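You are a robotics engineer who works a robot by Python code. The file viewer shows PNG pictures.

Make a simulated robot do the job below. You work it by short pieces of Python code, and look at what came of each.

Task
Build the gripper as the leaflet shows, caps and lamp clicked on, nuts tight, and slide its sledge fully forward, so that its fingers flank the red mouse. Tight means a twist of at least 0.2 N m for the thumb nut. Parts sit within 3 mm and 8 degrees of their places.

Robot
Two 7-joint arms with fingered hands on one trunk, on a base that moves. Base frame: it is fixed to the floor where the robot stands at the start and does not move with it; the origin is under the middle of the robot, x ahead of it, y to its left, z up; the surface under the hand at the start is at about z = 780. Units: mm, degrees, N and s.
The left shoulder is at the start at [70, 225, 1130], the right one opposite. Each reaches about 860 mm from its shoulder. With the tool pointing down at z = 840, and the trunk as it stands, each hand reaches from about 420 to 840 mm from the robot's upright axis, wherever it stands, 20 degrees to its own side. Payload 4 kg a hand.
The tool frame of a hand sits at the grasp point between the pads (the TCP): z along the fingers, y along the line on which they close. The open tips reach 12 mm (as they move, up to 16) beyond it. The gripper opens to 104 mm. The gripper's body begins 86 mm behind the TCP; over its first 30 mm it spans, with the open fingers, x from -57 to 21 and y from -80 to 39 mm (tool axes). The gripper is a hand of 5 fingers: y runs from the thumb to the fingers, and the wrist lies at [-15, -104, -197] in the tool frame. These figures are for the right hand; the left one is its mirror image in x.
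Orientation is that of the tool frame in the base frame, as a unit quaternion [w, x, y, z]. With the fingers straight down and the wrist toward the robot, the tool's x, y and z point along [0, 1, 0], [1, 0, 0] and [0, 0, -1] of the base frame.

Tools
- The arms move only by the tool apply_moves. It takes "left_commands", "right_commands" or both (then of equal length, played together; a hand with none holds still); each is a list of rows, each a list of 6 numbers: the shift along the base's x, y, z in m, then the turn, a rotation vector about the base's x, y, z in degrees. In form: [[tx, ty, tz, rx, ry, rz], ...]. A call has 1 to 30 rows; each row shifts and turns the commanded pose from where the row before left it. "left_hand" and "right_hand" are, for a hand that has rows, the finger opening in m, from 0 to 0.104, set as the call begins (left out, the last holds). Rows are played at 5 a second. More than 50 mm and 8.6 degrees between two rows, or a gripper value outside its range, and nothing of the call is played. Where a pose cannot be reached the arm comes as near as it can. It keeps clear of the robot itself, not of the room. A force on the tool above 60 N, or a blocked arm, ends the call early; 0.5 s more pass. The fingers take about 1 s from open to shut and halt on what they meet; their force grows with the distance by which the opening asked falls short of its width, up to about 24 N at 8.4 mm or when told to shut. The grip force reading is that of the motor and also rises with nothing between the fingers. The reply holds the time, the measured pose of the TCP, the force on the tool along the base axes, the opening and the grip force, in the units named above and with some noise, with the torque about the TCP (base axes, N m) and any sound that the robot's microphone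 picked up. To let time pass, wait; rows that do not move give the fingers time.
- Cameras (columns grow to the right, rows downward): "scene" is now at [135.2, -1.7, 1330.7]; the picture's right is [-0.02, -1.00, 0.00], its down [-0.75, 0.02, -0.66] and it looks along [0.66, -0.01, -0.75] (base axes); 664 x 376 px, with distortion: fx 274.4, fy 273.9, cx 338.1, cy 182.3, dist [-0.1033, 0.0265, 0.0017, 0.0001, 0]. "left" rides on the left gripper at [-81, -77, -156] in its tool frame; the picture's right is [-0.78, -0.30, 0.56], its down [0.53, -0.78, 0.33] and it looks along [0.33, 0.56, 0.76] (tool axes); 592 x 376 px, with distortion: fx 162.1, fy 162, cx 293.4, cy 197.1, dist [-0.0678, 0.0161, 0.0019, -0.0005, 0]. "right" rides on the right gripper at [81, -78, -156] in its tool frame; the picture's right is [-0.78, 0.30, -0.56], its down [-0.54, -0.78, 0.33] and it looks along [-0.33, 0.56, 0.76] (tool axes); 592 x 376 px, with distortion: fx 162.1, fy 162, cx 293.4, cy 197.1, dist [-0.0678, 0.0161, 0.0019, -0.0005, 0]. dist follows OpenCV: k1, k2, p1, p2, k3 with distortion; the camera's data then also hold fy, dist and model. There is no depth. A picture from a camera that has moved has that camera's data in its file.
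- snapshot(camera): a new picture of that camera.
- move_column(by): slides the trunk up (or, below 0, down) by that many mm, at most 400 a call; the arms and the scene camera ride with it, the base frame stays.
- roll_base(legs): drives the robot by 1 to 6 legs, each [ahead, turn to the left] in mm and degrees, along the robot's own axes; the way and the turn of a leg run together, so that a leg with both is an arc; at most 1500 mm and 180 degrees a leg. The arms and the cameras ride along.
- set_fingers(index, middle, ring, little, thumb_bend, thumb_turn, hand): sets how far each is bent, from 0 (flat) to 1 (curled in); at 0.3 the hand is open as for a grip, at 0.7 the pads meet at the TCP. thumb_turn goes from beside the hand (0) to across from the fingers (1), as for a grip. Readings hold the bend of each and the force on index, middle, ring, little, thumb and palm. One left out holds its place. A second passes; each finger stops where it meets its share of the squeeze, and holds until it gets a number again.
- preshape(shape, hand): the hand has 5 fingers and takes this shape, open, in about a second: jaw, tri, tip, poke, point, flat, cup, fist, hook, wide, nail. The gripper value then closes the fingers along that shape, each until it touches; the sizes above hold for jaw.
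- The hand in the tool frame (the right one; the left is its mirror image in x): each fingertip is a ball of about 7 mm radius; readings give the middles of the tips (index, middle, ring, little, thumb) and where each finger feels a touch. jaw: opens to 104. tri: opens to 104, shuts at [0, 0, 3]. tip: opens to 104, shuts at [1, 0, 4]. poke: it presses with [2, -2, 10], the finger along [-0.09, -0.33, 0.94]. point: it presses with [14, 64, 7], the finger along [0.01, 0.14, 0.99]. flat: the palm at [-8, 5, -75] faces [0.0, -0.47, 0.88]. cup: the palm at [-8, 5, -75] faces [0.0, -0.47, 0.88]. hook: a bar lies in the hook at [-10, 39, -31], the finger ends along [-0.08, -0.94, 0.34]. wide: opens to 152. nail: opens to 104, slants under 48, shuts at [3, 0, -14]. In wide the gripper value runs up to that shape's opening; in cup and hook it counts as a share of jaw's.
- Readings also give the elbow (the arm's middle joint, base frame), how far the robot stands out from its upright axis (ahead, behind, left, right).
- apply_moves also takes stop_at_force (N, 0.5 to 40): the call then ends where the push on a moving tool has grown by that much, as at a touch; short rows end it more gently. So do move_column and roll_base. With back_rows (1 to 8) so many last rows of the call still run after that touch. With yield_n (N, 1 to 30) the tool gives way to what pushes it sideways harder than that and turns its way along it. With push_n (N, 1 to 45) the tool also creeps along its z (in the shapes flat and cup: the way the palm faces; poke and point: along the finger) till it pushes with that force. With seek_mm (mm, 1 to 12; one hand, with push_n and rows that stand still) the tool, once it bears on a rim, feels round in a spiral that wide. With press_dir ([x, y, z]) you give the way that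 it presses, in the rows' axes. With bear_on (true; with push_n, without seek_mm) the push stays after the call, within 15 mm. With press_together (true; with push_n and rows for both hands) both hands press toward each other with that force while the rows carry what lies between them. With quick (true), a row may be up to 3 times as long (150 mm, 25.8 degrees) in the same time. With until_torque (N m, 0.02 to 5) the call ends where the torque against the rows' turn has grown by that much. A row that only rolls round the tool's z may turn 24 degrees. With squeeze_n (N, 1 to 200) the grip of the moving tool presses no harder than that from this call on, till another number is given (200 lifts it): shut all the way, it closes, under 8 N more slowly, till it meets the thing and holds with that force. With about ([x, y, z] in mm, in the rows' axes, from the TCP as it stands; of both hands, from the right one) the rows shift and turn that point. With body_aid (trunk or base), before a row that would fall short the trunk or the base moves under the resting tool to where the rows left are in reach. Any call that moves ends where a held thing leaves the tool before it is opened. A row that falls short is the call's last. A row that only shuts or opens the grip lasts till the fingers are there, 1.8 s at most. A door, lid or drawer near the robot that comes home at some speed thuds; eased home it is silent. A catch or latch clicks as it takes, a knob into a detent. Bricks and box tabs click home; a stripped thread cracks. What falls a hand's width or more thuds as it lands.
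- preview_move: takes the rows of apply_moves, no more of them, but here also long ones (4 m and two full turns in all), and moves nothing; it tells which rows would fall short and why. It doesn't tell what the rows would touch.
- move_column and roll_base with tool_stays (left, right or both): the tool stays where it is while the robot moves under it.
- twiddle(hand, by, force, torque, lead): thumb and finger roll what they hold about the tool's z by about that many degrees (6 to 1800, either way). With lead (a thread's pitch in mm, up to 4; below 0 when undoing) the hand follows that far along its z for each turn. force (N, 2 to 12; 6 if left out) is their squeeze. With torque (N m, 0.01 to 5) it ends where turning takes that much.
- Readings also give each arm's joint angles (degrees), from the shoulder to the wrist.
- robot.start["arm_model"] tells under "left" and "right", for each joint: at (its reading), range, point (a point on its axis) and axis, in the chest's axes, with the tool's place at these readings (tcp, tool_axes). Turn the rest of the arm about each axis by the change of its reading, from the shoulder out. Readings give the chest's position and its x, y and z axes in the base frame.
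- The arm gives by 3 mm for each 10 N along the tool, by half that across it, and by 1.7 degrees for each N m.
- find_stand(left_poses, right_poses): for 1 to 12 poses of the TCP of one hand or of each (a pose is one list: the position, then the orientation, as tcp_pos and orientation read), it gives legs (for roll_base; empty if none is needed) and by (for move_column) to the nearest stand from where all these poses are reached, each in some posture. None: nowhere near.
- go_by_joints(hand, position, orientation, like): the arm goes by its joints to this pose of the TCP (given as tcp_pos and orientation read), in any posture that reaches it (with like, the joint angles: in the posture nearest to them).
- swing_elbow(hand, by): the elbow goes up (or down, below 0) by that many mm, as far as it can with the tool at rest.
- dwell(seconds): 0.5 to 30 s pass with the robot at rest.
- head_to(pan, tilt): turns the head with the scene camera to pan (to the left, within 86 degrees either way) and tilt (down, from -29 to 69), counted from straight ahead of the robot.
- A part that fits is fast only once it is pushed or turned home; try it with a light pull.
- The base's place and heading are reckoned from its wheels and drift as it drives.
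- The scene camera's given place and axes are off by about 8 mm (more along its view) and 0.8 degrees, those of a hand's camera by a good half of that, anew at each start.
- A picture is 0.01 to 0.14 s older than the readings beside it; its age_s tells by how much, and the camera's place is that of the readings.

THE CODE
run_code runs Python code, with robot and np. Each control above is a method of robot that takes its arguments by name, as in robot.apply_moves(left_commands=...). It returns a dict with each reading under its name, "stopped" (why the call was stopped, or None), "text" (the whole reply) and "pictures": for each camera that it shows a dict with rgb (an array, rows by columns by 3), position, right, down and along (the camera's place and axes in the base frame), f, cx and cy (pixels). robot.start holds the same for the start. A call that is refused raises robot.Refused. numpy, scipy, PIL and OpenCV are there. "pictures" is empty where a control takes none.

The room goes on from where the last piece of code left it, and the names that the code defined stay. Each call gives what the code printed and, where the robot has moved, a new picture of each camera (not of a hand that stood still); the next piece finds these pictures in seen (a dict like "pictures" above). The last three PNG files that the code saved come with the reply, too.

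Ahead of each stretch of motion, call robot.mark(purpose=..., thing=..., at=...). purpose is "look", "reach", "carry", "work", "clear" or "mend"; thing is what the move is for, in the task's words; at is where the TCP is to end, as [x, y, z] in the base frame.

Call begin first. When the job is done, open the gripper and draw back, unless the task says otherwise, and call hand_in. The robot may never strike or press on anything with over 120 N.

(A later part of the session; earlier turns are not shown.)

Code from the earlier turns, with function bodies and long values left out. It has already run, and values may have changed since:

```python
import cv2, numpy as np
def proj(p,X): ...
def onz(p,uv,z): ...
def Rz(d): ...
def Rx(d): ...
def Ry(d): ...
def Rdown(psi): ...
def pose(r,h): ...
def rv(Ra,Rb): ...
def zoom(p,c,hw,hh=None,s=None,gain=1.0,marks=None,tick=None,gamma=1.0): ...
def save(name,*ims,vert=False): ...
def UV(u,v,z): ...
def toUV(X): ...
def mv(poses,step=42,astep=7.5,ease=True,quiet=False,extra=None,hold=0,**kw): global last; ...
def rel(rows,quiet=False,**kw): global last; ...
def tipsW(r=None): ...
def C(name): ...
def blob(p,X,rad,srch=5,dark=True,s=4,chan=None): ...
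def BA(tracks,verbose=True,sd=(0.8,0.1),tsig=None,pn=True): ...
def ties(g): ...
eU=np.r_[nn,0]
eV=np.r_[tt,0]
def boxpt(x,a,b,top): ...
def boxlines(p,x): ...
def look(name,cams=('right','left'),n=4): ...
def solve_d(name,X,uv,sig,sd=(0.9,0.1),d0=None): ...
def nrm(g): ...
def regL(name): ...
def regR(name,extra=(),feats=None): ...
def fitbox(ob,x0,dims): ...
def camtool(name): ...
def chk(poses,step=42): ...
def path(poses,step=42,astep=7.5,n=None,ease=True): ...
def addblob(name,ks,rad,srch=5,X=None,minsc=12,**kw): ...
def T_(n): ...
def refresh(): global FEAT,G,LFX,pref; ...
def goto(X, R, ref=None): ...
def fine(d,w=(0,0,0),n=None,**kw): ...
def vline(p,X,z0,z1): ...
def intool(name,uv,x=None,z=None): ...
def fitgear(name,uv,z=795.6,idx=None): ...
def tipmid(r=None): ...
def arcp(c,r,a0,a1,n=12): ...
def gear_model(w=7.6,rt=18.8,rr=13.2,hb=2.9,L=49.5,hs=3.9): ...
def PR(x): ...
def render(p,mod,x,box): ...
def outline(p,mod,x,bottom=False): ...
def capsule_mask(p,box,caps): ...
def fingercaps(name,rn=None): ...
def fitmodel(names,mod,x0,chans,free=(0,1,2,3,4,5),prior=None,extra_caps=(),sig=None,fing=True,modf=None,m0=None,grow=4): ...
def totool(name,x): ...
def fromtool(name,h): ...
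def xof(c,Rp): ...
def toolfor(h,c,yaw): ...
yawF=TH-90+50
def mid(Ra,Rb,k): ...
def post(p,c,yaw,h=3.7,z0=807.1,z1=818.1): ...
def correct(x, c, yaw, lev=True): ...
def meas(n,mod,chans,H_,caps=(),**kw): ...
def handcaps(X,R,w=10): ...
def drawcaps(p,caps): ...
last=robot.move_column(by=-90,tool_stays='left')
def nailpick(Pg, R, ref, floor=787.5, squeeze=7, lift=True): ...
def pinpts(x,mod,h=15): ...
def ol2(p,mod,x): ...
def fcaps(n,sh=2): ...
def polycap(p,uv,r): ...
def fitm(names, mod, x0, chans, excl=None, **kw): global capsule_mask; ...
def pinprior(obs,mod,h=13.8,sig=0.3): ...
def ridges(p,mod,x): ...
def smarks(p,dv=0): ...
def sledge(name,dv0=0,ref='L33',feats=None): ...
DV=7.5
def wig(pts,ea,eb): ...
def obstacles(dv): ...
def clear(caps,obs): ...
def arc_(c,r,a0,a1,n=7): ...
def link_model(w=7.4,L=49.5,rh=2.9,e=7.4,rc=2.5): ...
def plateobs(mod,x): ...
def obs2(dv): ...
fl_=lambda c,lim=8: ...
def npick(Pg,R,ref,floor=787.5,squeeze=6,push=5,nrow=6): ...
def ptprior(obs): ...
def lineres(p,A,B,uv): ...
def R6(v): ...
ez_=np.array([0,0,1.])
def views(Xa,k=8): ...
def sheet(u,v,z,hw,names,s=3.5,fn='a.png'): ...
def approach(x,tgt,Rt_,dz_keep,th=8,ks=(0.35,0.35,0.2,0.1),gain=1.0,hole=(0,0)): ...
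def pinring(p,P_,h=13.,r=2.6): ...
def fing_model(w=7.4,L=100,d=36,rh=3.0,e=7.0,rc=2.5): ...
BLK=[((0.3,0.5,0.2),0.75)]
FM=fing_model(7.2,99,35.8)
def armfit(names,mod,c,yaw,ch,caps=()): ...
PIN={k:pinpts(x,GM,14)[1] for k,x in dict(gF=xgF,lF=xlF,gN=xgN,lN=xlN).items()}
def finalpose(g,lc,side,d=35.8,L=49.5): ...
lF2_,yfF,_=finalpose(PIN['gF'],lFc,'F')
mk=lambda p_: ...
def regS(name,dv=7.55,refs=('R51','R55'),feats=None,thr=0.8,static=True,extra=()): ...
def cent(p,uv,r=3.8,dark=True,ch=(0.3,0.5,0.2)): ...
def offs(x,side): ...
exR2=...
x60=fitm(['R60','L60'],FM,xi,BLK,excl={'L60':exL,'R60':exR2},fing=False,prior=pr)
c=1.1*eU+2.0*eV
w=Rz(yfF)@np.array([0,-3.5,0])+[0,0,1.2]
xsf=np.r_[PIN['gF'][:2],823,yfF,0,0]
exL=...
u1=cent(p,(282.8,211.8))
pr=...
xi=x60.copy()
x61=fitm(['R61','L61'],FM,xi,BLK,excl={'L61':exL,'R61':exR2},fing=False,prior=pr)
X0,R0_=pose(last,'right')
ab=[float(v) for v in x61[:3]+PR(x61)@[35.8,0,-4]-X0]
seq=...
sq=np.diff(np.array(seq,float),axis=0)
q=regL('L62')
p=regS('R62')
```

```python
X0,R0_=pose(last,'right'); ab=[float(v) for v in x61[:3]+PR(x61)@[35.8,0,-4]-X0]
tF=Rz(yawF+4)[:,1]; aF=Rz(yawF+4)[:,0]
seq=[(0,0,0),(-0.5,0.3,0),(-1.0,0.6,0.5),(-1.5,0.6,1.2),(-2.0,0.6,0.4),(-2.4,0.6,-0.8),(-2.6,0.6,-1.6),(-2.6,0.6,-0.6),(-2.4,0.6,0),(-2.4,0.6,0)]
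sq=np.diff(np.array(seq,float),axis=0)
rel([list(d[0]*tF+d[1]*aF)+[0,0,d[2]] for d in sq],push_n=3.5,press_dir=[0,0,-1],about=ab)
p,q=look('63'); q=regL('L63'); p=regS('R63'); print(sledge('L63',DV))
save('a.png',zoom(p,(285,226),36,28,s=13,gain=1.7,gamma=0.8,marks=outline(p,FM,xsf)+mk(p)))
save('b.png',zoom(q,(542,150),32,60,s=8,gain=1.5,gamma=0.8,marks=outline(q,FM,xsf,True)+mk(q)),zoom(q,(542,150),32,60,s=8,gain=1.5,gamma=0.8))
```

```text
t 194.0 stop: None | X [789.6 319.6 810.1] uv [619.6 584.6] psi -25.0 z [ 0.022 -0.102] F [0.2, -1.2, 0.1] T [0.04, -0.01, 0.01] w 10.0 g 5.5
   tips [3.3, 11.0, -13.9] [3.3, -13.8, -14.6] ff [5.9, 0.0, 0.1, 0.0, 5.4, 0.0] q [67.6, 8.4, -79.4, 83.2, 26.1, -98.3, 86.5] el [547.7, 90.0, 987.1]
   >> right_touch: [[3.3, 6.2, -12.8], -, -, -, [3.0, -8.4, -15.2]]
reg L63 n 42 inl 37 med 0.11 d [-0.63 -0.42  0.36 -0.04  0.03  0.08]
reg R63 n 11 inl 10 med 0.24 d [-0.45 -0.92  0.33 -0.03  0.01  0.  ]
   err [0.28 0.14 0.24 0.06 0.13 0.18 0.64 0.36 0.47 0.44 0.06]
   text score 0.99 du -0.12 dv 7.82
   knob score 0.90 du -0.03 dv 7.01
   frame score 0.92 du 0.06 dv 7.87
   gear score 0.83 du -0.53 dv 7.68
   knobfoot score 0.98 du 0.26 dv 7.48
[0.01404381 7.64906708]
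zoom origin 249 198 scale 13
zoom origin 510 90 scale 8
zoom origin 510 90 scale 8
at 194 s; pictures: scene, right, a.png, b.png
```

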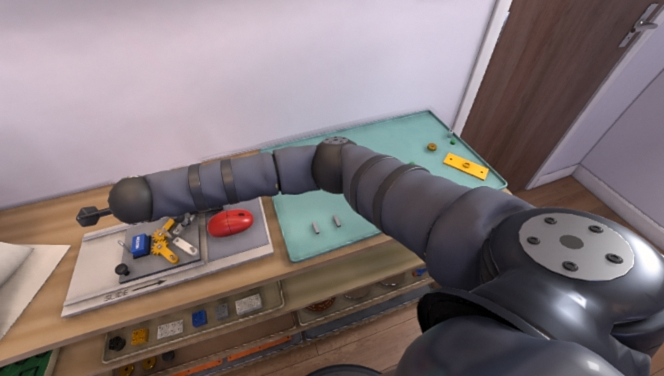

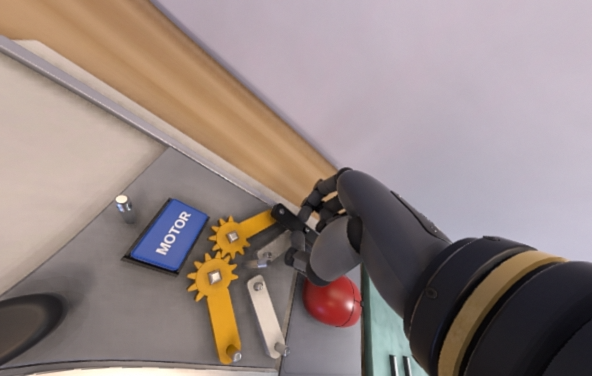

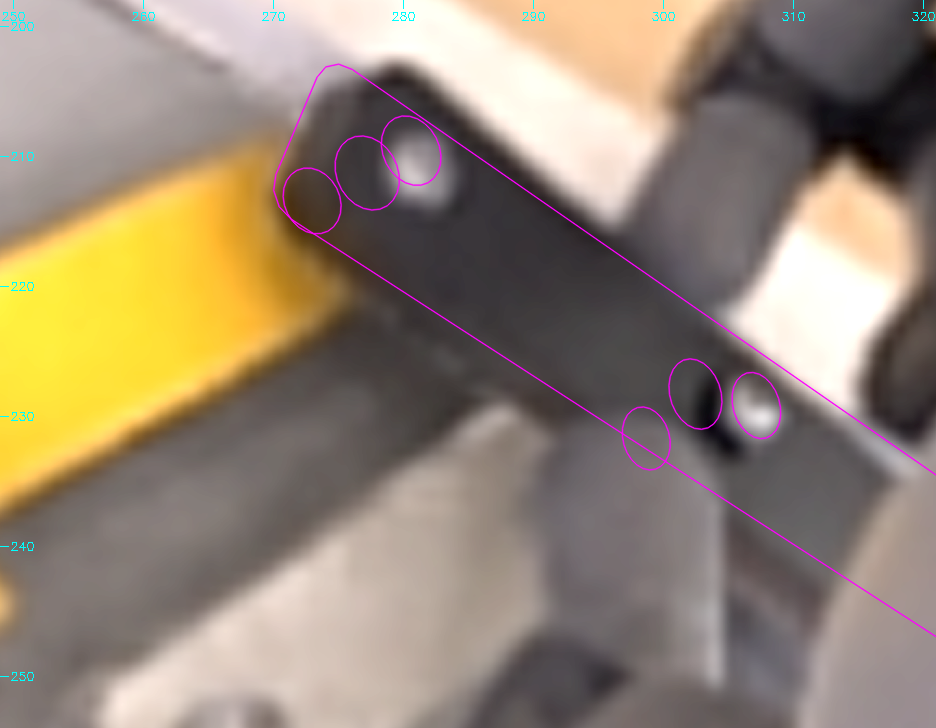

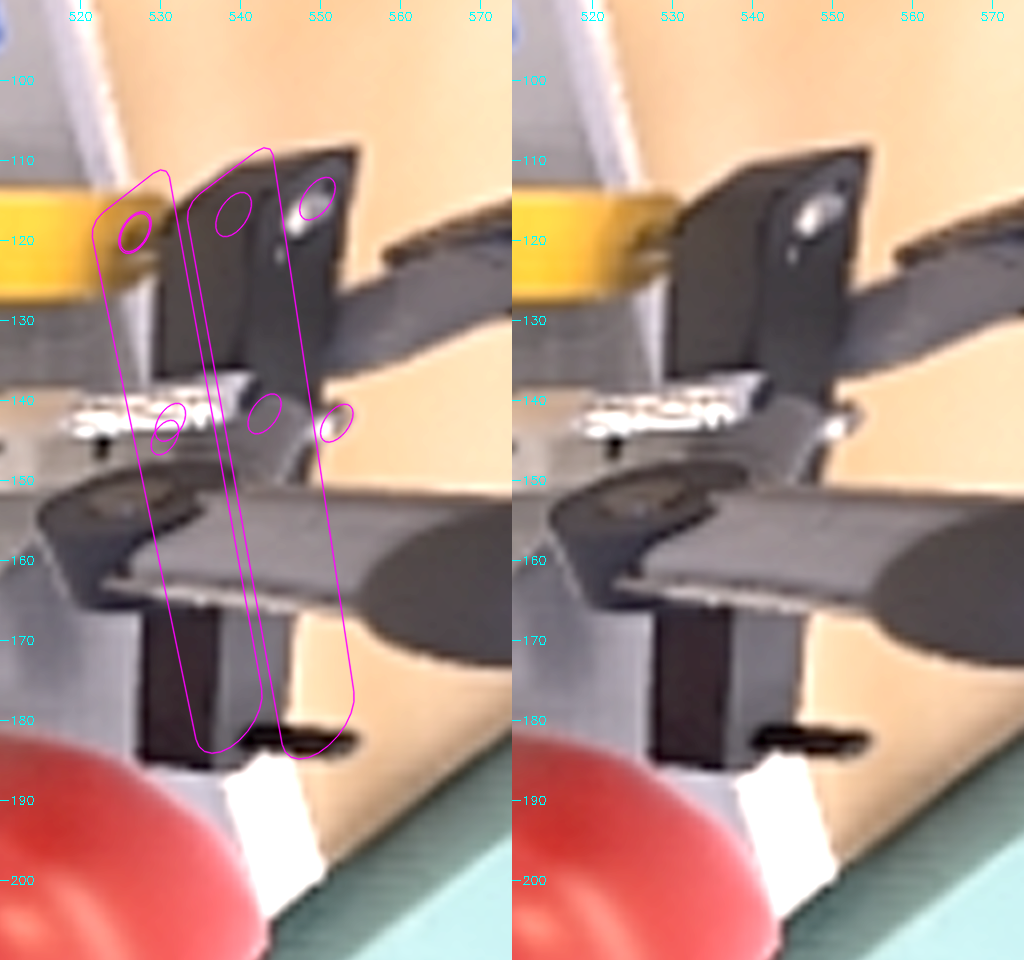

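```python
rel([R6(-0.4*tF-1*ez_),R6(-0.3*tF-1*ez_)]+[R6([0,0,0])]*5,push_n=4.5,press_dir=[0,0,-1])
p,q=look('64'); q=regL('L64'); p=regS('R64'); print(sledge('L64',DV))
xsf=np.r_[UV(620.0,616.8,823),-116,0,0]
save('a.png',zoom(p,(285,226),36,28,s=13,gain=1.7,gamma=0.8,marks=outline(p,FM,xsf)+mk(p)))
save('b.png',zoom(q,(542,150),32,60,s=8,gain=1.5,gamma=0.8,marks=outline(q,FM,xsf,True)),zoom(q,(542,150),32,60,s=8,gain=1.5,gamma=0.8))
```

```text
t 195.6 stop: None | X [789.2 319.9 807.1] uv [619.1 584.7] psi -25.0 z [ 0.023 -0.099] F [1.2, -0.5, 4.1] T [0.04, 0.04, -0.03] w 10.5 g 6.1
   tips [3.3, 11.0, -13.9] [3.3, -13.8, -14.6] ff [7.6, 0.1, 0.0, 0.0, 9.8, 0.0] q [67.2, 8.4, -79.4, 83.2, 25.8, -98.1, 86.6] el [549.1, 93.2, 980.0]
   >> right_touch: [[3.4, 6.6, -12.9], -, -, -, [2.8, -12.3, -11.1]]
reg L64 n 41 inl 39 med 0.14 d [-0.66 -0.42  0.36 -0.04  0.02  0.08]
reg R64 n 11 inl 10 med 0.24 d [-0.11  0.05 -1.27  0.02 -0.02  0.06]
   err [0.24 0.15 0.16 0.12 0.23 0.28 0.71 0.21 0.36 0.49 0.27]
   text score 0.99 du -0.10 dv 7.80
   knob score 0.91 du -0.08 dv 7.00
   frame score 0.92 du -0.03 dv 8.22
   gear score 0.87 du -0.38 dv 7.71
   knobfoot score 0.98 du 0.22 dv 7.47
[-0.05710454  7.63432357]
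zoom origin 249 198 scale 13
zoom origin 510 90 scale 8
zoom origin 510 90 scale 8
at 196 s; pictures: scene, a.png, b.png
```

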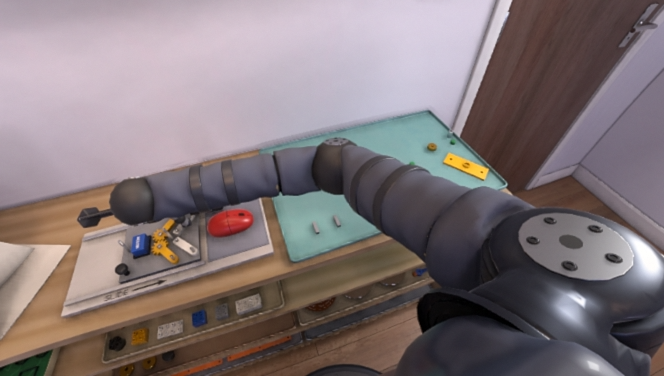

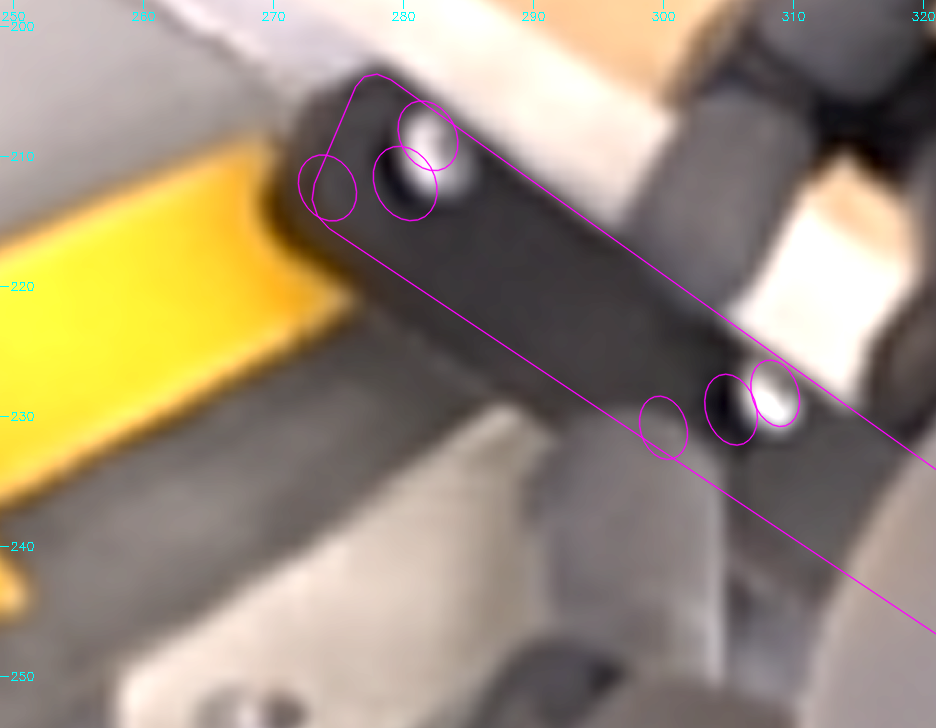

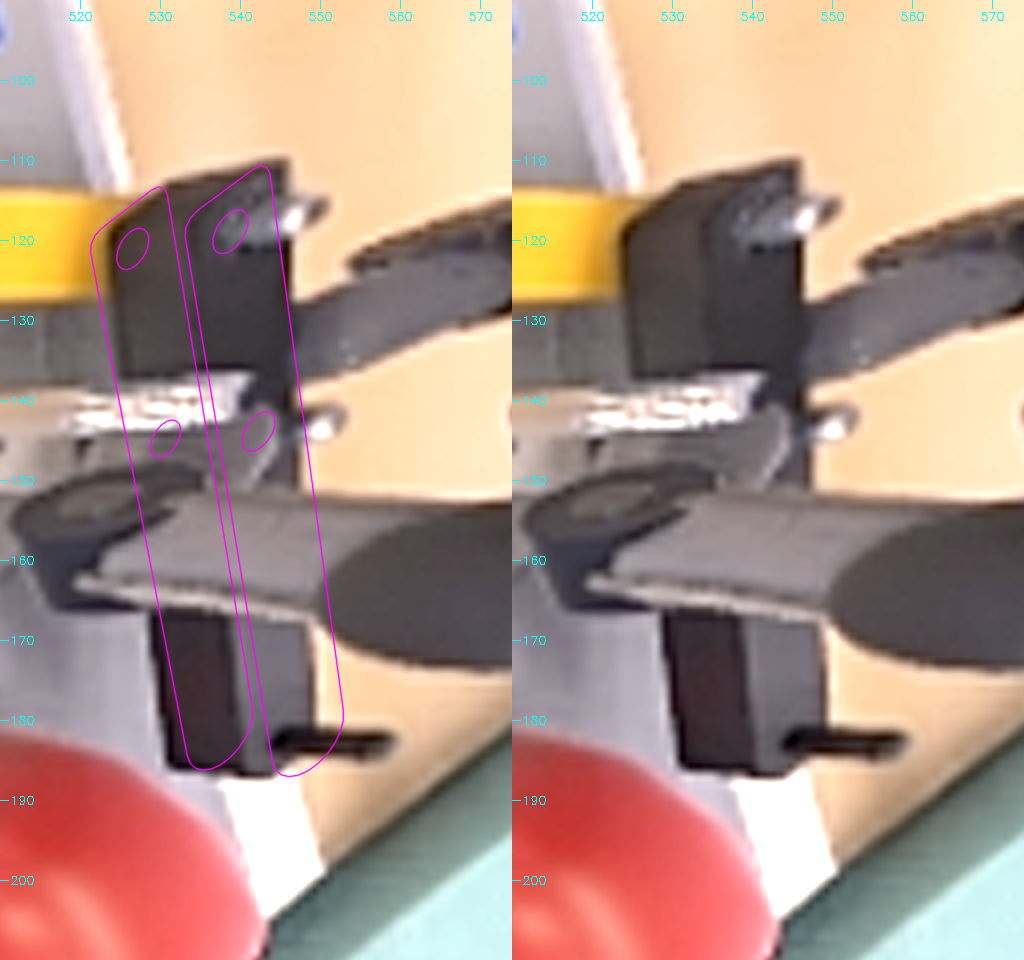

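```python
sheet(520,50,801,60,['R41','R42','R7','S0'],s=3.5)
xFB=np.r_[UV(456.4,14.9,795.5),50.5,0,0]; print(toUV(xFB[:3]+Rz(50.5)@[35.8,0,0]),toUV(xFB[:3]+Rz(50.5)@[99,0,0]))
X0,R0_=pose(last,'right'); RB=Rdown(140.5)@Rx(4)
ti=np.array([2.6,19.5,-13.6]); Pd=xFB[:3]+Rz(50.5)@[29,0,7]; XB=Pd+[0,0,20]-RB@ti
def midz(pa,pb,k,Ra=None): return Rdown(pa+(pb-pa)*k)
way=[(X0+[0,0,14],R0_),(X0+[-6,-8,44],R0_),(X0+[-60,-90,66],Rdown(10)),((X0+XB)/2+[0,0,70],Rdown(60)),(XB+[70,70,52],Rdown(118)),(XB+[6,6,18],RB),(XB,RB)]
print(XB,chk(way))
```

```text
[467.58159008  48.90899944 795.5       ] [487.32115693 108.9472331  795.5       ]
rows 26 max u [665, 665, 661, 656, 652, 653, 654, 652, 649, 643, 637, 630, 622, 615, 608, 611, 622, 632, 641, 649, 654, 656, 649, 636, 623, 619, 618]
every row is in reach
right fingertips at the last pose, as now bent (base frame): [[456.0, -136.0, 821.0], [470.0, -134.0, 866.0], [482.0, -122.0, 872.0], [491.0, -113.0, 879.0], [475.0, -151.0, 823.0]]
[ 466.4784488  -140.49907619  810.29338015] None
at 196 s; pictures: scene, a.png
```

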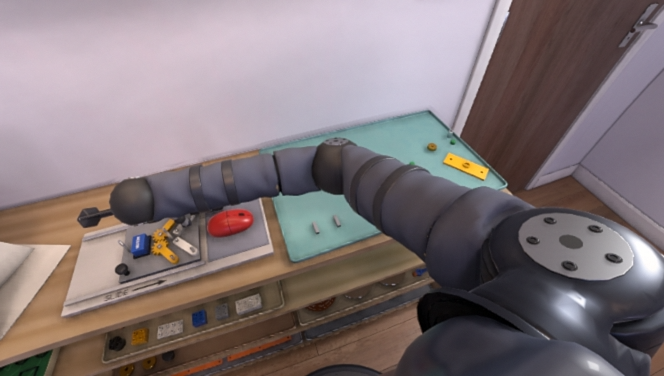

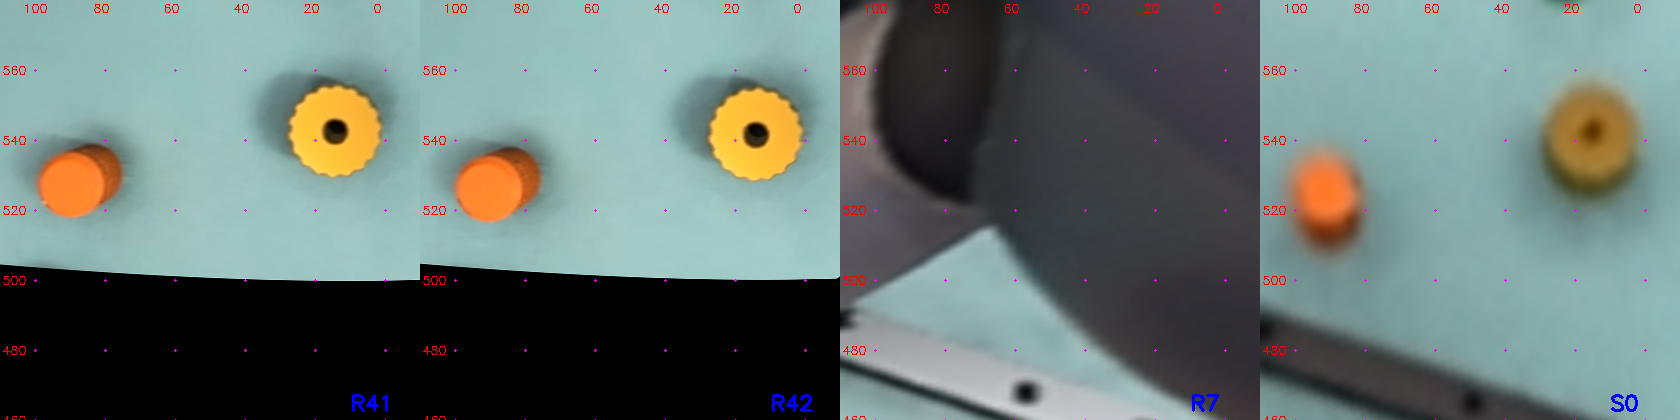

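```python
robot.mark(purpose='clear',thing='black finger',at=[float(v) for v in X0+[0,0,40]])
rel([R6([0,0,1.2]),R6([0,0,0.8]),R6([0,0,0.6])],right_hand=0.020)
X0,R0_=pose(last,'right'); RB=Rdown(140.5)@Rx(5); XB=Pd+[0,0,20]-RB@ti
way=[(X0+[0,0,16],R0_),(X0+[-6,-8,44],R0_),(X0+[-60,-90,66],Rdown(10)),((X0+XB)/2+[0,0,70],Rdown(60)),(XB+[70,70,52],Rdown(118)),(XB+[6,6,18],RB),(XB,RB)]
robot.mark(purpose='reach',thing='black finger',at=[float(v) for v in XB-[0,0,20]])
mv(way,right_hand=0.026)
p,q=look('65'); q=regL('L65'); print(sledge('L65',DV))
a,b=pinpts(xFB,FM,11)
x65=fitmodel(['R65'],FM,xFB,BLK,free=(0,1,3),extra_caps=[(a,b,3.2)],prior=lambda x:np.array([(x[3]-50.5)/1.0]))
save('a.png',zoom(p,proj(p,Pd),55,45,s=8,gain=1.4,marks=ol2(p,FM,x65)))
save('b.png',zoom(q,(515,150),60,60,s=8,gain=1.2,gamma=0.85,marks=outline(q,FM,xsf,True)))
```

```text
t 196.6 stop: None | X [789.9 320.9 807.7] uv [619.4 585.9] psi -25.0 z [ 0.022 -0.102] F [0.2, 0.2, 0.3] T [-0.01, 0.02, 0.0] w 20.9 g 0.0
   tips [2.8, 14.8, -14.1] [3.2, -19.2, -15.4] ff [0.1, 0.0, 0.1, 0.0, 0.6, 0.1] q [67.3, 8.5, -79.4, 83.3, 25.9, -98.3, 86.5] el [549.1, 93.2, 980.0]
   >> right_touch: [-, -, -, -, [4.3, -20.2, -8.0]]
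t 202.2 stop: None | X [ 465.2 -141.5  808.6] uv [484.8  37.2] psi 140.2 z [ 0.066 -0.055] F [-0.5, 0.0, -0.1] T [0.0, -0.03, 0.01] w 26.5 g 0.0
   tips [2.2, 20.6, -13.8] [1.8, -21.1, -15.7] ff [0.0, 0.1, 0.0, 0.1, 0.1, 0.0] q [47.3, 88.9, -63.2, 97.0, 109.0, -98.2, -138.0] el [245.0, -186.7, 1099.9]
reg L65 n 43 inl 35 med 0.12 d [-0.53 -0.38  0.34 -0.05  0.04  0.06]
   text score 0.99 du -0.15 dv 7.78
   knob score 0.98 du 0.15 dv 7.33
   frame score 0.85 du -0.09 dv 8.27
   gear score 0.96 du -0.26 dv 7.73
   knobfoot score 0.99 du -0.01 dv 7.74
[-0.08105503  7.73757319]
fit ['R65'] uv [455.7  14.9 795.5] yaw,rx,ry [50.1  0.   0. ] se [0.26 0.3  0.37] m [] cost 48.0
zoom origin 242 170 scale 8
zoom origin 455 90 scale 8
at 202 s; pictures: scene, right, a.png, b.png
```

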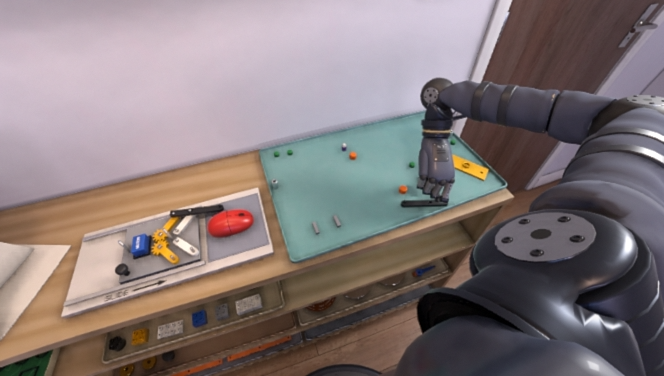

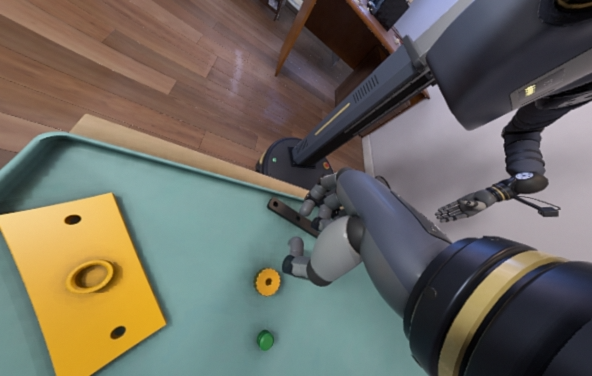

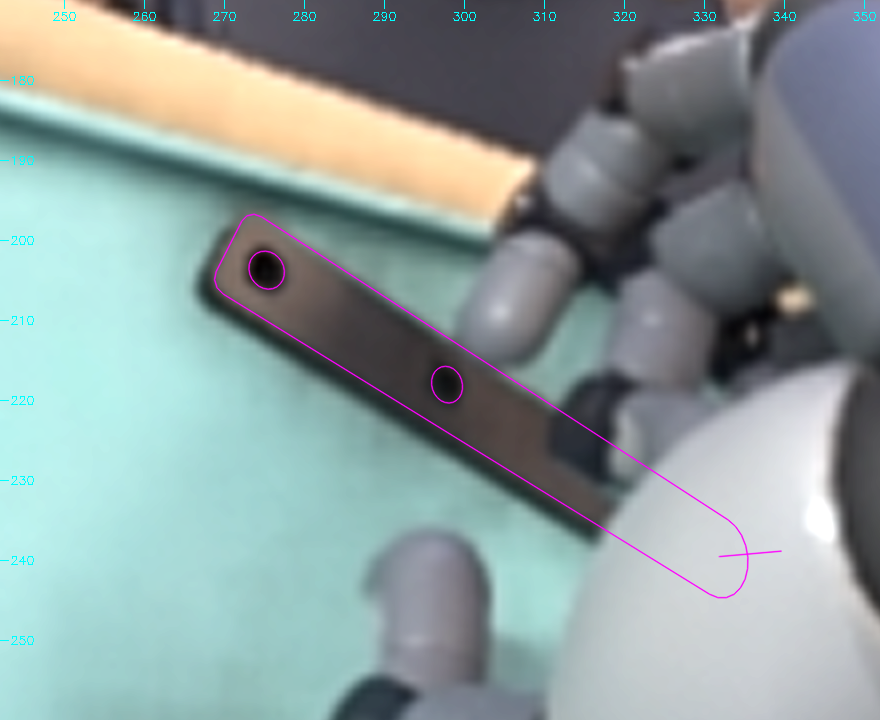

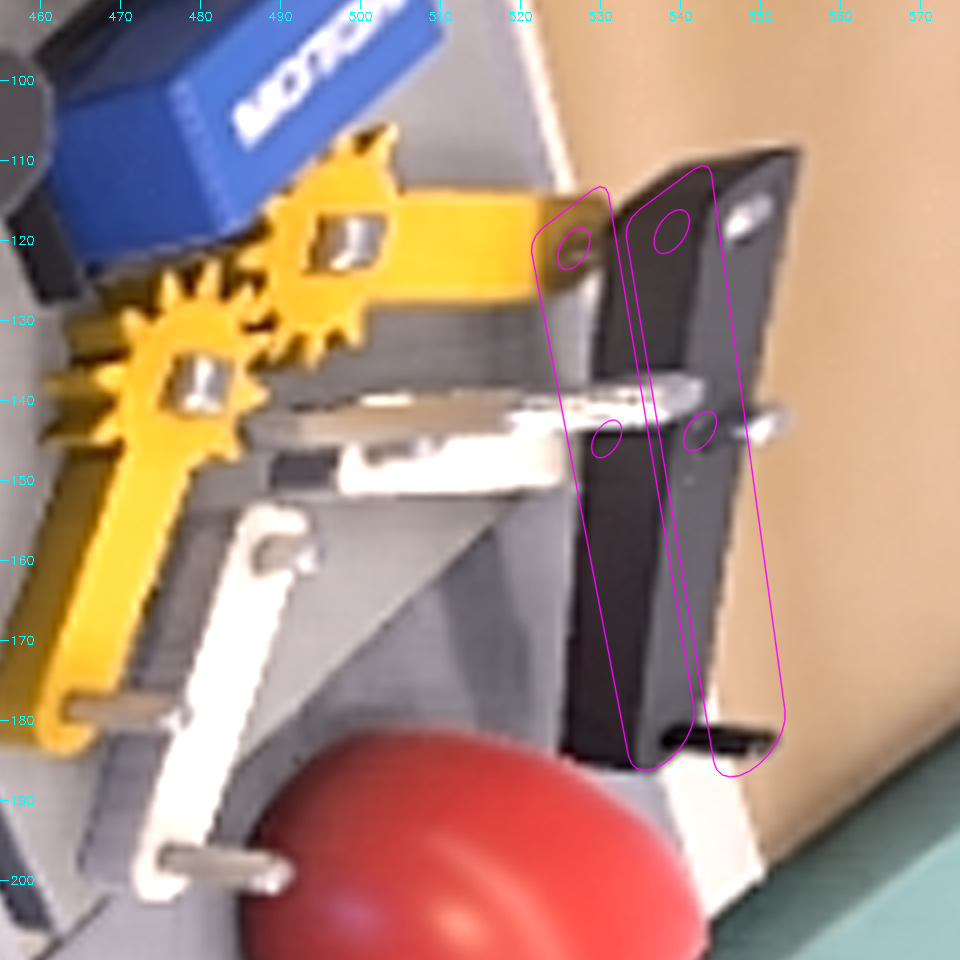

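```python
ti=np.array(last['right_fingertips'][0]); Pd=x65[:3]+Rz(50.3)@[28,0,7]
d,w=goto(Pd-RB@ti,RB,'R65'); print(d,w)
robot.mark(purpose='work',thing='black finger',at=[float(v) for v in Pd+eU*22-RB@ti])
dz=d[2]+5
rel([[d[0]*0.6,d[1]*0.6,dz*0.4,*(w*0.6)],[d[0]*0.4,d[1]*0.4,dz*0.6,*(w*0.4)]]+[[0,0,-2.5,0,0,0]]*4,stop_at_force=2)
print(np.round([toUV(t) for t in tipsW()],1))
if last['stopped']:
    X0,R0_=pose(last,'right'); piv=x65[:3]+Rz(50.3)@[99,0,0]; ab=[float(v) for v in piv-X0]
    ks=np.array([0.08,0.14,0.17,0.19,0.17,0.14,0.08,0.03])
    rel([[0,0,0,0,0,19*k] for k in ks],about=ab,push_n=2,press_dir=[0,0,-1])
p=look('66',('right',))[0]
xe=np.r_[piv-Rz(69.3)@[99,0,0],69.3,0,0]
save('a.png',zoom(p,(297,220),55,45,s=8,gain=1.4,marks=ol2(p,FM,xe)))
```

```text
[  1.10274621  -0.5127852  -17.05768817] [-0.05174121 -0.08035979  0.04152875]
t 203.9 stop: None | X [ 467.1 -143.7  787. ] uv [487.4  35.8] psi 140.3 z [ 0.065 -0.054] F [-0.4, 0.1, 1.5] T [0.02, 0.05, -0.02] w 26.8 g 0.1
   tips [2.2, 20.6, -13.8] [1.8, -21.1, -15.7] ff [1.7, 0.1, 0.1, 0.0, 0.0, 0.0] q [45.6, 87.4, -64.3, 95.6, 107.9, -95.6, -139.0] el [250.8, -188.0, 1092.4]
   >> right_touch: [[5.6, 25.3, -8.0], -, -, -, -]
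[[466.1  40.6 799. ]
 [505.5  27.8 804.4]]
zoom origin 242 175 scale 8
at 204 s; pictures: scene, right, a.png
```

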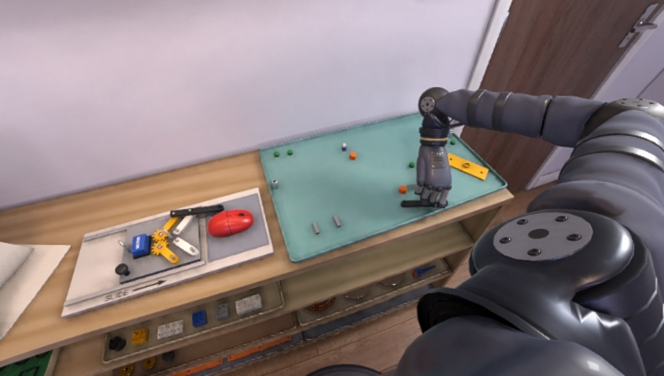

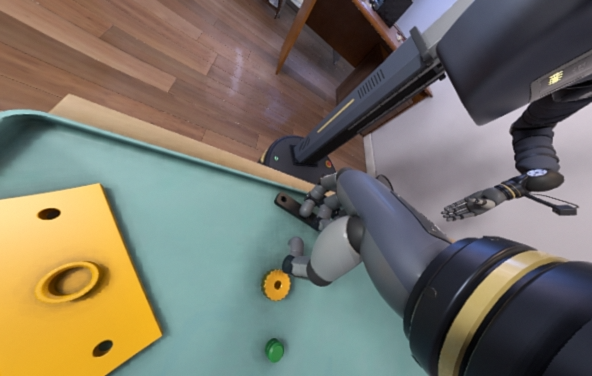

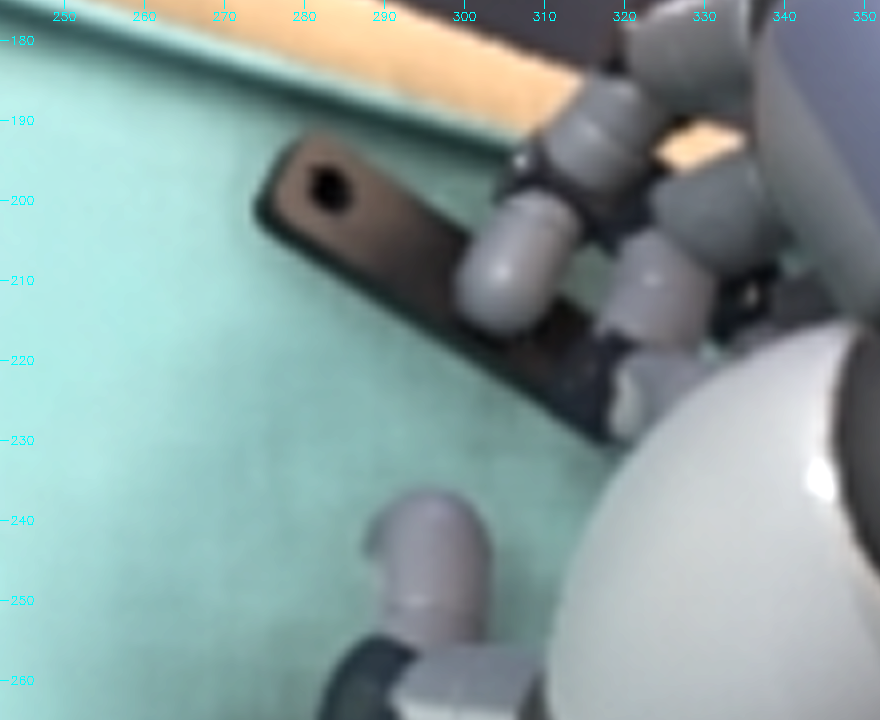

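```python
X0,R0_=pose(last,'right'); piv=x65[:3]+Rz(50.3)@[99,0,0]; ab=[float(v) for v in piv-X0]
ks=np.array([0.08,0.14,0.17,0.19,0.17,0.14,0.08,0.03])
rel([[0,0,0,0,0,19*k] for k in ks],about=ab,push_n=2,press_dir=[0,0,-1])
print(np.round([toUV(t) for t in tipsW()],1))
p=look('67',('right',))[0]
xe=np.r_[piv-Rz(69.3)@[99,0,0],69.3,0,0]
save('a.png',zoom(p,(297,220),55,45,s=8,gain=1.4,marks=ol2(p,FM,xe)))
```

```text
t 205.9 stop: None | X [ 490.5 -147.9  786.9] uv [510.7  40.4] psi 159.1 z [ 0.076 -0.03 ] F [-0.4, 1.0, 1.8] T [-0.02, 0.05, -0.03] w 26.4 g 0.1
   tips [2.1, 21.4, -13.8] [1.8, -21.1, -15.7] ff [2.2, 0.1, 0.0, 0.1, 0.0, 0.0] q [48.0, 81.1, -62.8, 93.6, 98.1, -104.8, -151.8] el [278.3, -185.1, 1070.8]
   >> right_touch: [[5.1, 23.9, -7.5], -, -, -, -]
[[488.3  38.1 798.9]
 [530.5  38.7 804.3]]
zoom origin 242 175 scale 8
at 206 s; pictures: scene, right, a.png
```

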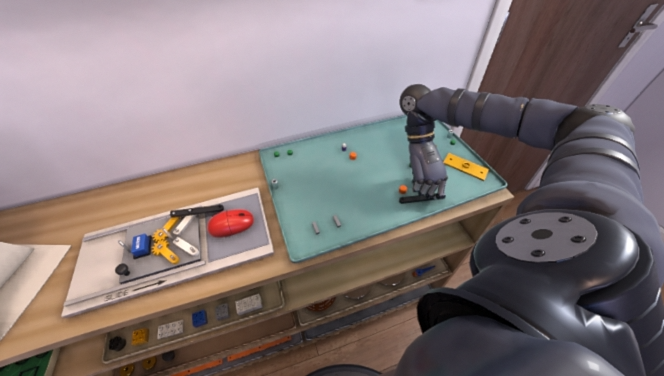

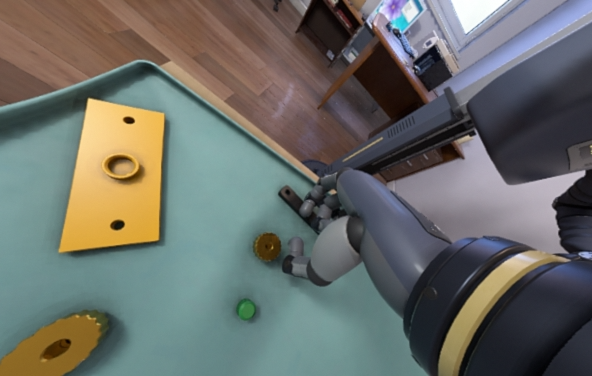

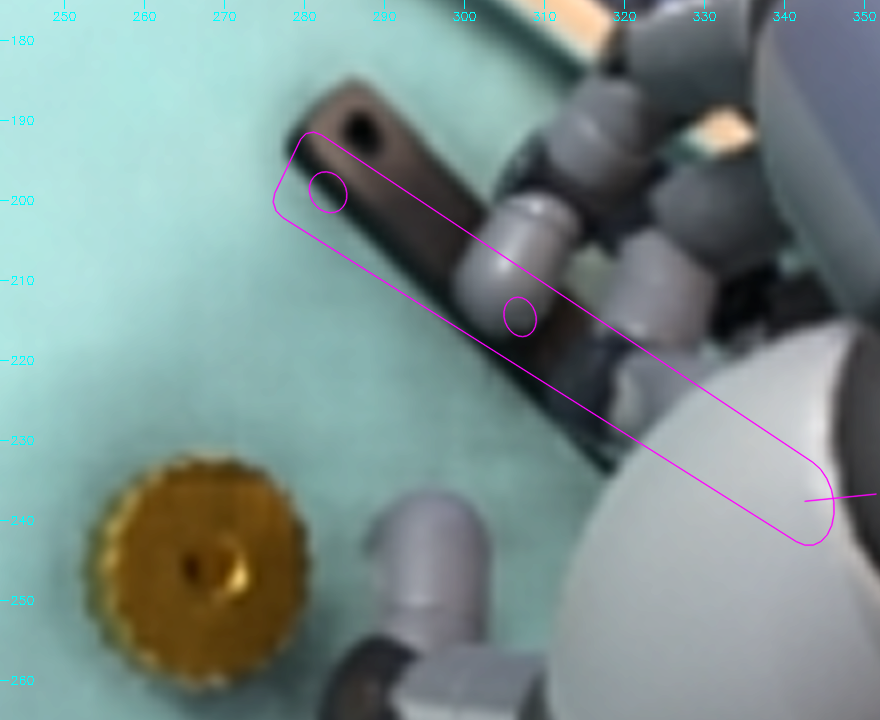

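```python
h1=onz(p,cent(p,(287,191.5)),795.5); print(toUV(h1))
ex=[[(298,208),(303,199),(303,190),(316,180),(345,180),(345,240),(319,236),(312,228),(310,219),(303,218)]]
x67=fitm(['R67'],FM,np.r_[h1,56,0,0],BLK,excl={'R67':ex},fing=False,free=(0,1,3))
nut1=onz(p,(267.5,246),801); print('nut',toUV(nut1))
s_=look('67',('scene',))[0]
save('a.png',zoom(p,(297,220),55,45,s=8,gain=1.4,marks=ol2(p,FM,x67)))
save('b.png',zoom(s_,proj(s_,x67[:3]+Rz(x67[3])@[50,0,0]),32,20,s=13,gain=1.2,marks=ol2(s_,FM,x67)))
OBT={'nut':[(nut1+np.r_[13*np.cos(a),13*np.sin(a),-k],0.) for a in np.linspace(0,6.28,40) for k in (0,3,6)],'rim':[(UV(441,v,z),0.) for v in np.arange(0,120,2.) for z in (792,795.5)],'cap':[(UV(527+9*np.cos(a),90+9*np.sin(a),800),0.) for a in np.linspace(0,6.28,24)]}
for s in (27,30,33):
  for w_ in (22,26):
    R_=Rdown(x67[3]+90); Pg=x67[:3]+Rz(x67[3])@[s,0,0]; X_=np.r_[Pg[:2],780.5]-R_@[2.5,-0.5,0]
    print(s,w_,fl_(clear(handcaps(X_,R_,w_),OBT),20))
```

```text
[476.88156149  11.05424099 795.5       ]
fit ['R67'] uv [477.1   12.08 795.5 ] yaw,rx,ry [55.7  0.   0. ] se [0.28 0.21 0.45] m [] cost 278.8
nut [542.63983107  13.94986473 801.        ]
zoom origin 242 175 scale 8
zoom origin 390 177 scale 13
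27 22 {'nut': (0.1, 4), 'rim': (2.4, 1)}
27 26 {'nut': (-1.6, 4), 'rim': (0.7, 1)}
30 22 {'nut': (1.6, 4), 'rim': (3.1, 1)}
30 26 {'nut': (-0.1, 4), 'rim': (1.2, 1)}
33 22 {'nut': (3.2, 4), 'rim': (3.7, 1)}
33 26 {'nut': (1.6, 4), 'rim': (1.9, 1)}
at 206 s; pictures: a.png, b.png
```

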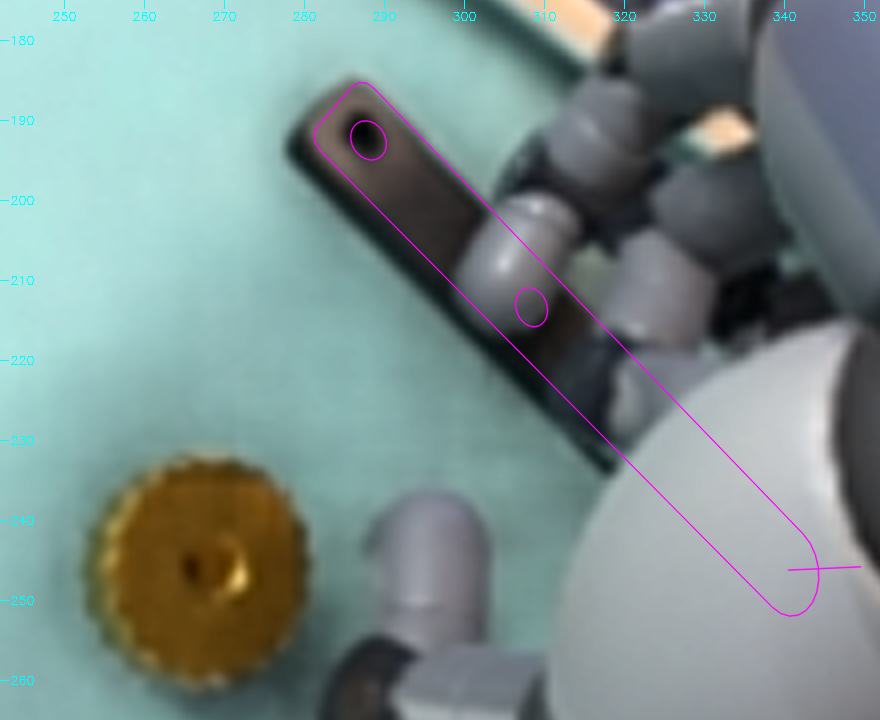

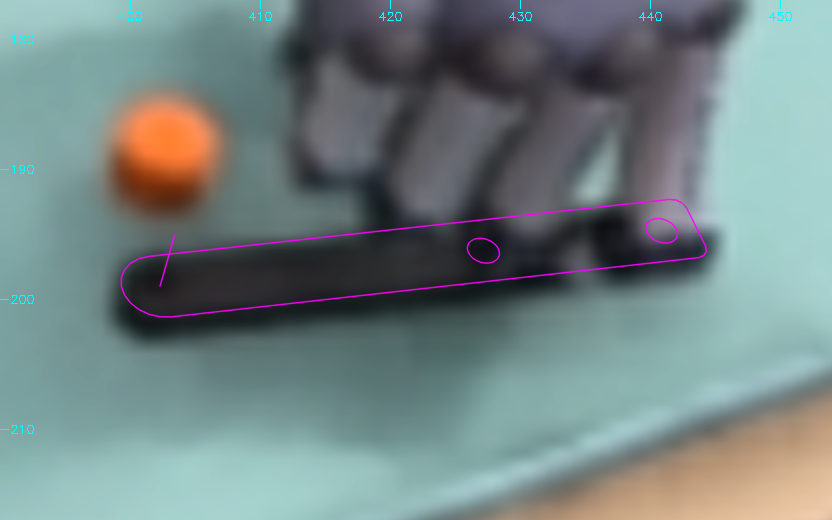

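```python
X0,R0_=pose(last,'right'); RB=Rdown(x67[3]+90); Xc_,_=camtool('R67'); off_=Xc_-X0
PgB=x67[:3]+Rz(x67[3])@[29,0,0]; XB=np.r_[PgB[:2],794]-RB@[2.3,-0.6,0]-off_*[1,1,0]
robot.mark(purpose='reach',thing='black finger',at=[float(v) for v in np.r_[XB[:2],779]])
mv([(X0+[0,0,7],R0_),(0.5*(X0+XB)+[0,0,7],mid(R0_,RB,0.5)),(XB,RB)],step=9,right_hand=0.022)
p=look('68',('right',))[0]
a,b=pinpts(x67,FM,11)
x68=fitmodel(['R68'],FM,x67,BLK,free=(0,1,3),extra_caps=[(a,b,3.2)],prior=lambda x:np.array([(x[3]-x67[3])/1.0]))
save('a.png',zoom(p,(290,225),45,40,s=10,gain=1.4,marks=ol2(p,FM,x68)))
```

```text
t 207.4 stop: None | X [ 468.2 -136.5  794.2] uv [485.8  42.9] psi 146.2 z [ 0.005 -0.002] F [-0.1, 0.8, 0.0] T [0.0, 0.0, -0.03] w 22.5 g 0.0
   tips [3.0, 17.4, -14.5] [2.0, -19.6, -14.5] ff [0.1, 0.1, 0.0, 0.0, 0.0, 0.0] q [46.1, 84.0, -62.6, 93.3, 107.3, -103.2, -142.2] el [263.8, -183.9, 1077.4]
fit ['R68'] uv [477.99  11.15 795.5 ] yaw,rx,ry [56.2  0.   0. ] se [0.2  0.22 0.48] m [] cost 24.0
zoom origin 245 185 scale 10
at 207 s; pictures: scene, right, a.png
```

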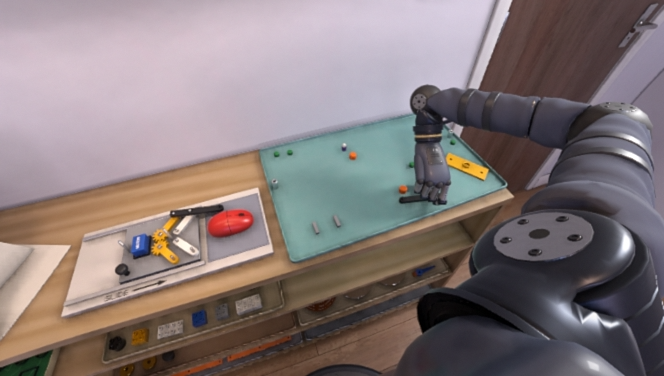

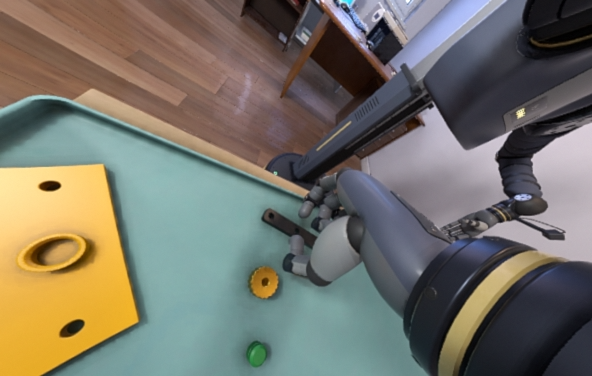

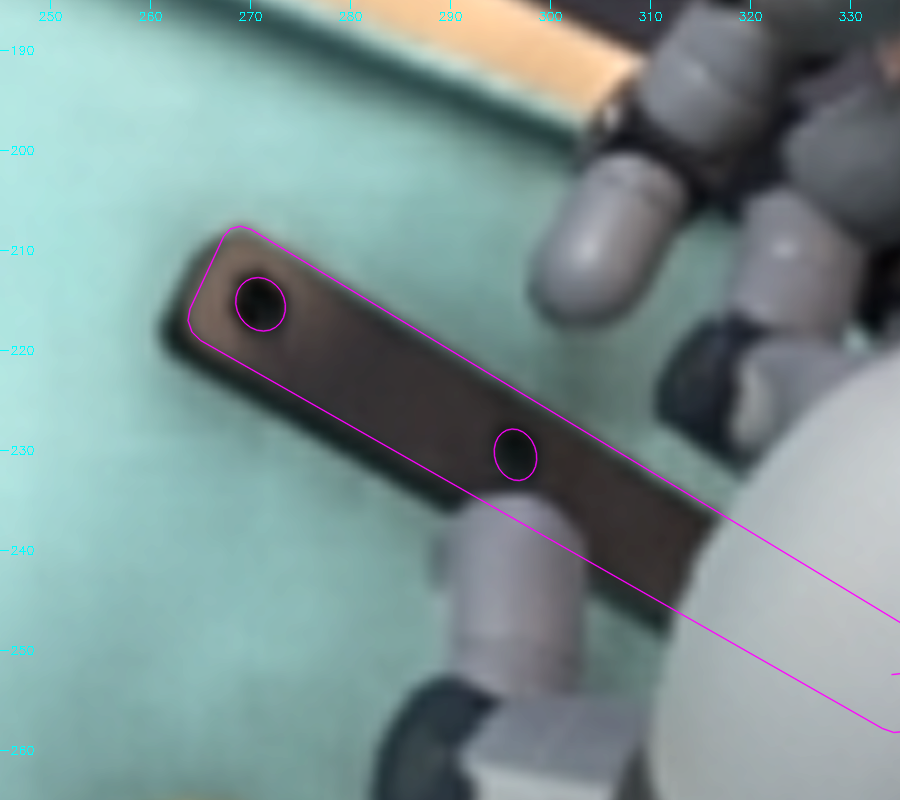

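```python
RB=Rdown(x68[3]+90); PgB=x68[:3]+Rz(x68[3])@[28.5,0,0]
ok=npick(PgB,RB,'R68')
if ok:
    robot.mark(purpose='carry',thing='black finger',at=[float(v) for v in UV(514,588,808)])
    rel([[0,0,4,0,0,0],[0,0,6,0,0,0],[0,0,8,0,0,0],[0,0,6,0,0,0]])
p,s_=look('69',('right','scene'))
Xc_,Rc_=camtool('R69'); x0=np.r_[Xc_+Rc_@[3+28,-1,-16],x68[3],0,0]
save('a.png',zoom(p,(295,226),36,28,s=13,gain=1.6,marks=ol2(p,FM,x0)))
save('b.png',zoom(s_,proj(s_,x0[:3]+Rz(x68[3])@[45,0,0]),32,20,s=13,gain=1.2,marks=ol2(s_,FM,x0)))
```

```text
move [ -1.4  -1.  -15.6] [-0.   0.1  0.1]
t 209.4 stop: stopped in row 7 (right hand): the force on the tool changed by as much as was asked; the commanded pose now lies on the row's line, as far along as the tool got | X [ 466.4 -136.5  778.3] uv [484.1  42.2] psi 146.2 z [ 0.003 -0.001] F [0.2, -0.6, 1.1] T [0.01, 0.0, 0.03] w 22.5 g 0.0
   tips [2.1, 17.9, -13.9] [2.0, -19.6, -14.5] ff [1.5, 0.0, 0.0, 0.0, 0.1, 0.0] q [44.5, 83.3, -63.3, 92.3, 106.5, -101.3, -143.3] el [266.5, -185.3, 1075.9]
   >> right_touch: [[6.0, 14.2, -7.5], -, -, -, -]
   >> stopped in row 7 (right hand): the force on the tool changed by as much as was asked; the commanded pose now lies on the row's line, as far along as the tool got
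   tips z [792.1 792.9]
t 212.0 stop: None | X [ 466.6 -136.9  777.8] uv [484.5  41.9] psi 146.2 z [ 0.003 -0.001] F [0.4, -1.1, 5.5] T [0.03, 0.08, 0.0] w 11.6 g 6.1
   tips [2.9, 12.1, -14.9] [3.5, -14.2, -15.1] ff [10.8, 0.1, 0.1, 0.0, 6.3, 0.0] q [44.5, 83.1, -63.3, 92.1, 106.4, -101.3, -143.4] el [265.9, -186.2, 1074.2]
   >> right_touch: [[3.1, 9.9, -9.4], -, -, -, [3.5, -8.8, -14.5]]
t 213.1 stop: None | X [ 465.8 -137.   798.6] uv [483.7  41.6] psi 146.2 z [0.006 0.001] F [0.4, 0.8, 0.8] T [0.01, -0.02, 0.01] w 11.1 g 6.1
   tips [2.9, 12.1, -14.9] [3.5, -14.2, -15.1] ff [4.5, 0.0, 0.0, 0.0, 4.5, 0.0] q [45.8, 84.7, -61.8, 93.9, 107.6, -103.6, -142.1] el [262.8, -184.7, 1082.3]
   >> right_touch: [[3.1, 7.0, -12.7], -, -, -, [2.9, -8.0, -15.2]]
zoom origin 259 198 scale 13
zoom origin 394 172 scale 13
at 213 s; pictures: scene, right, a.png, b.png
```

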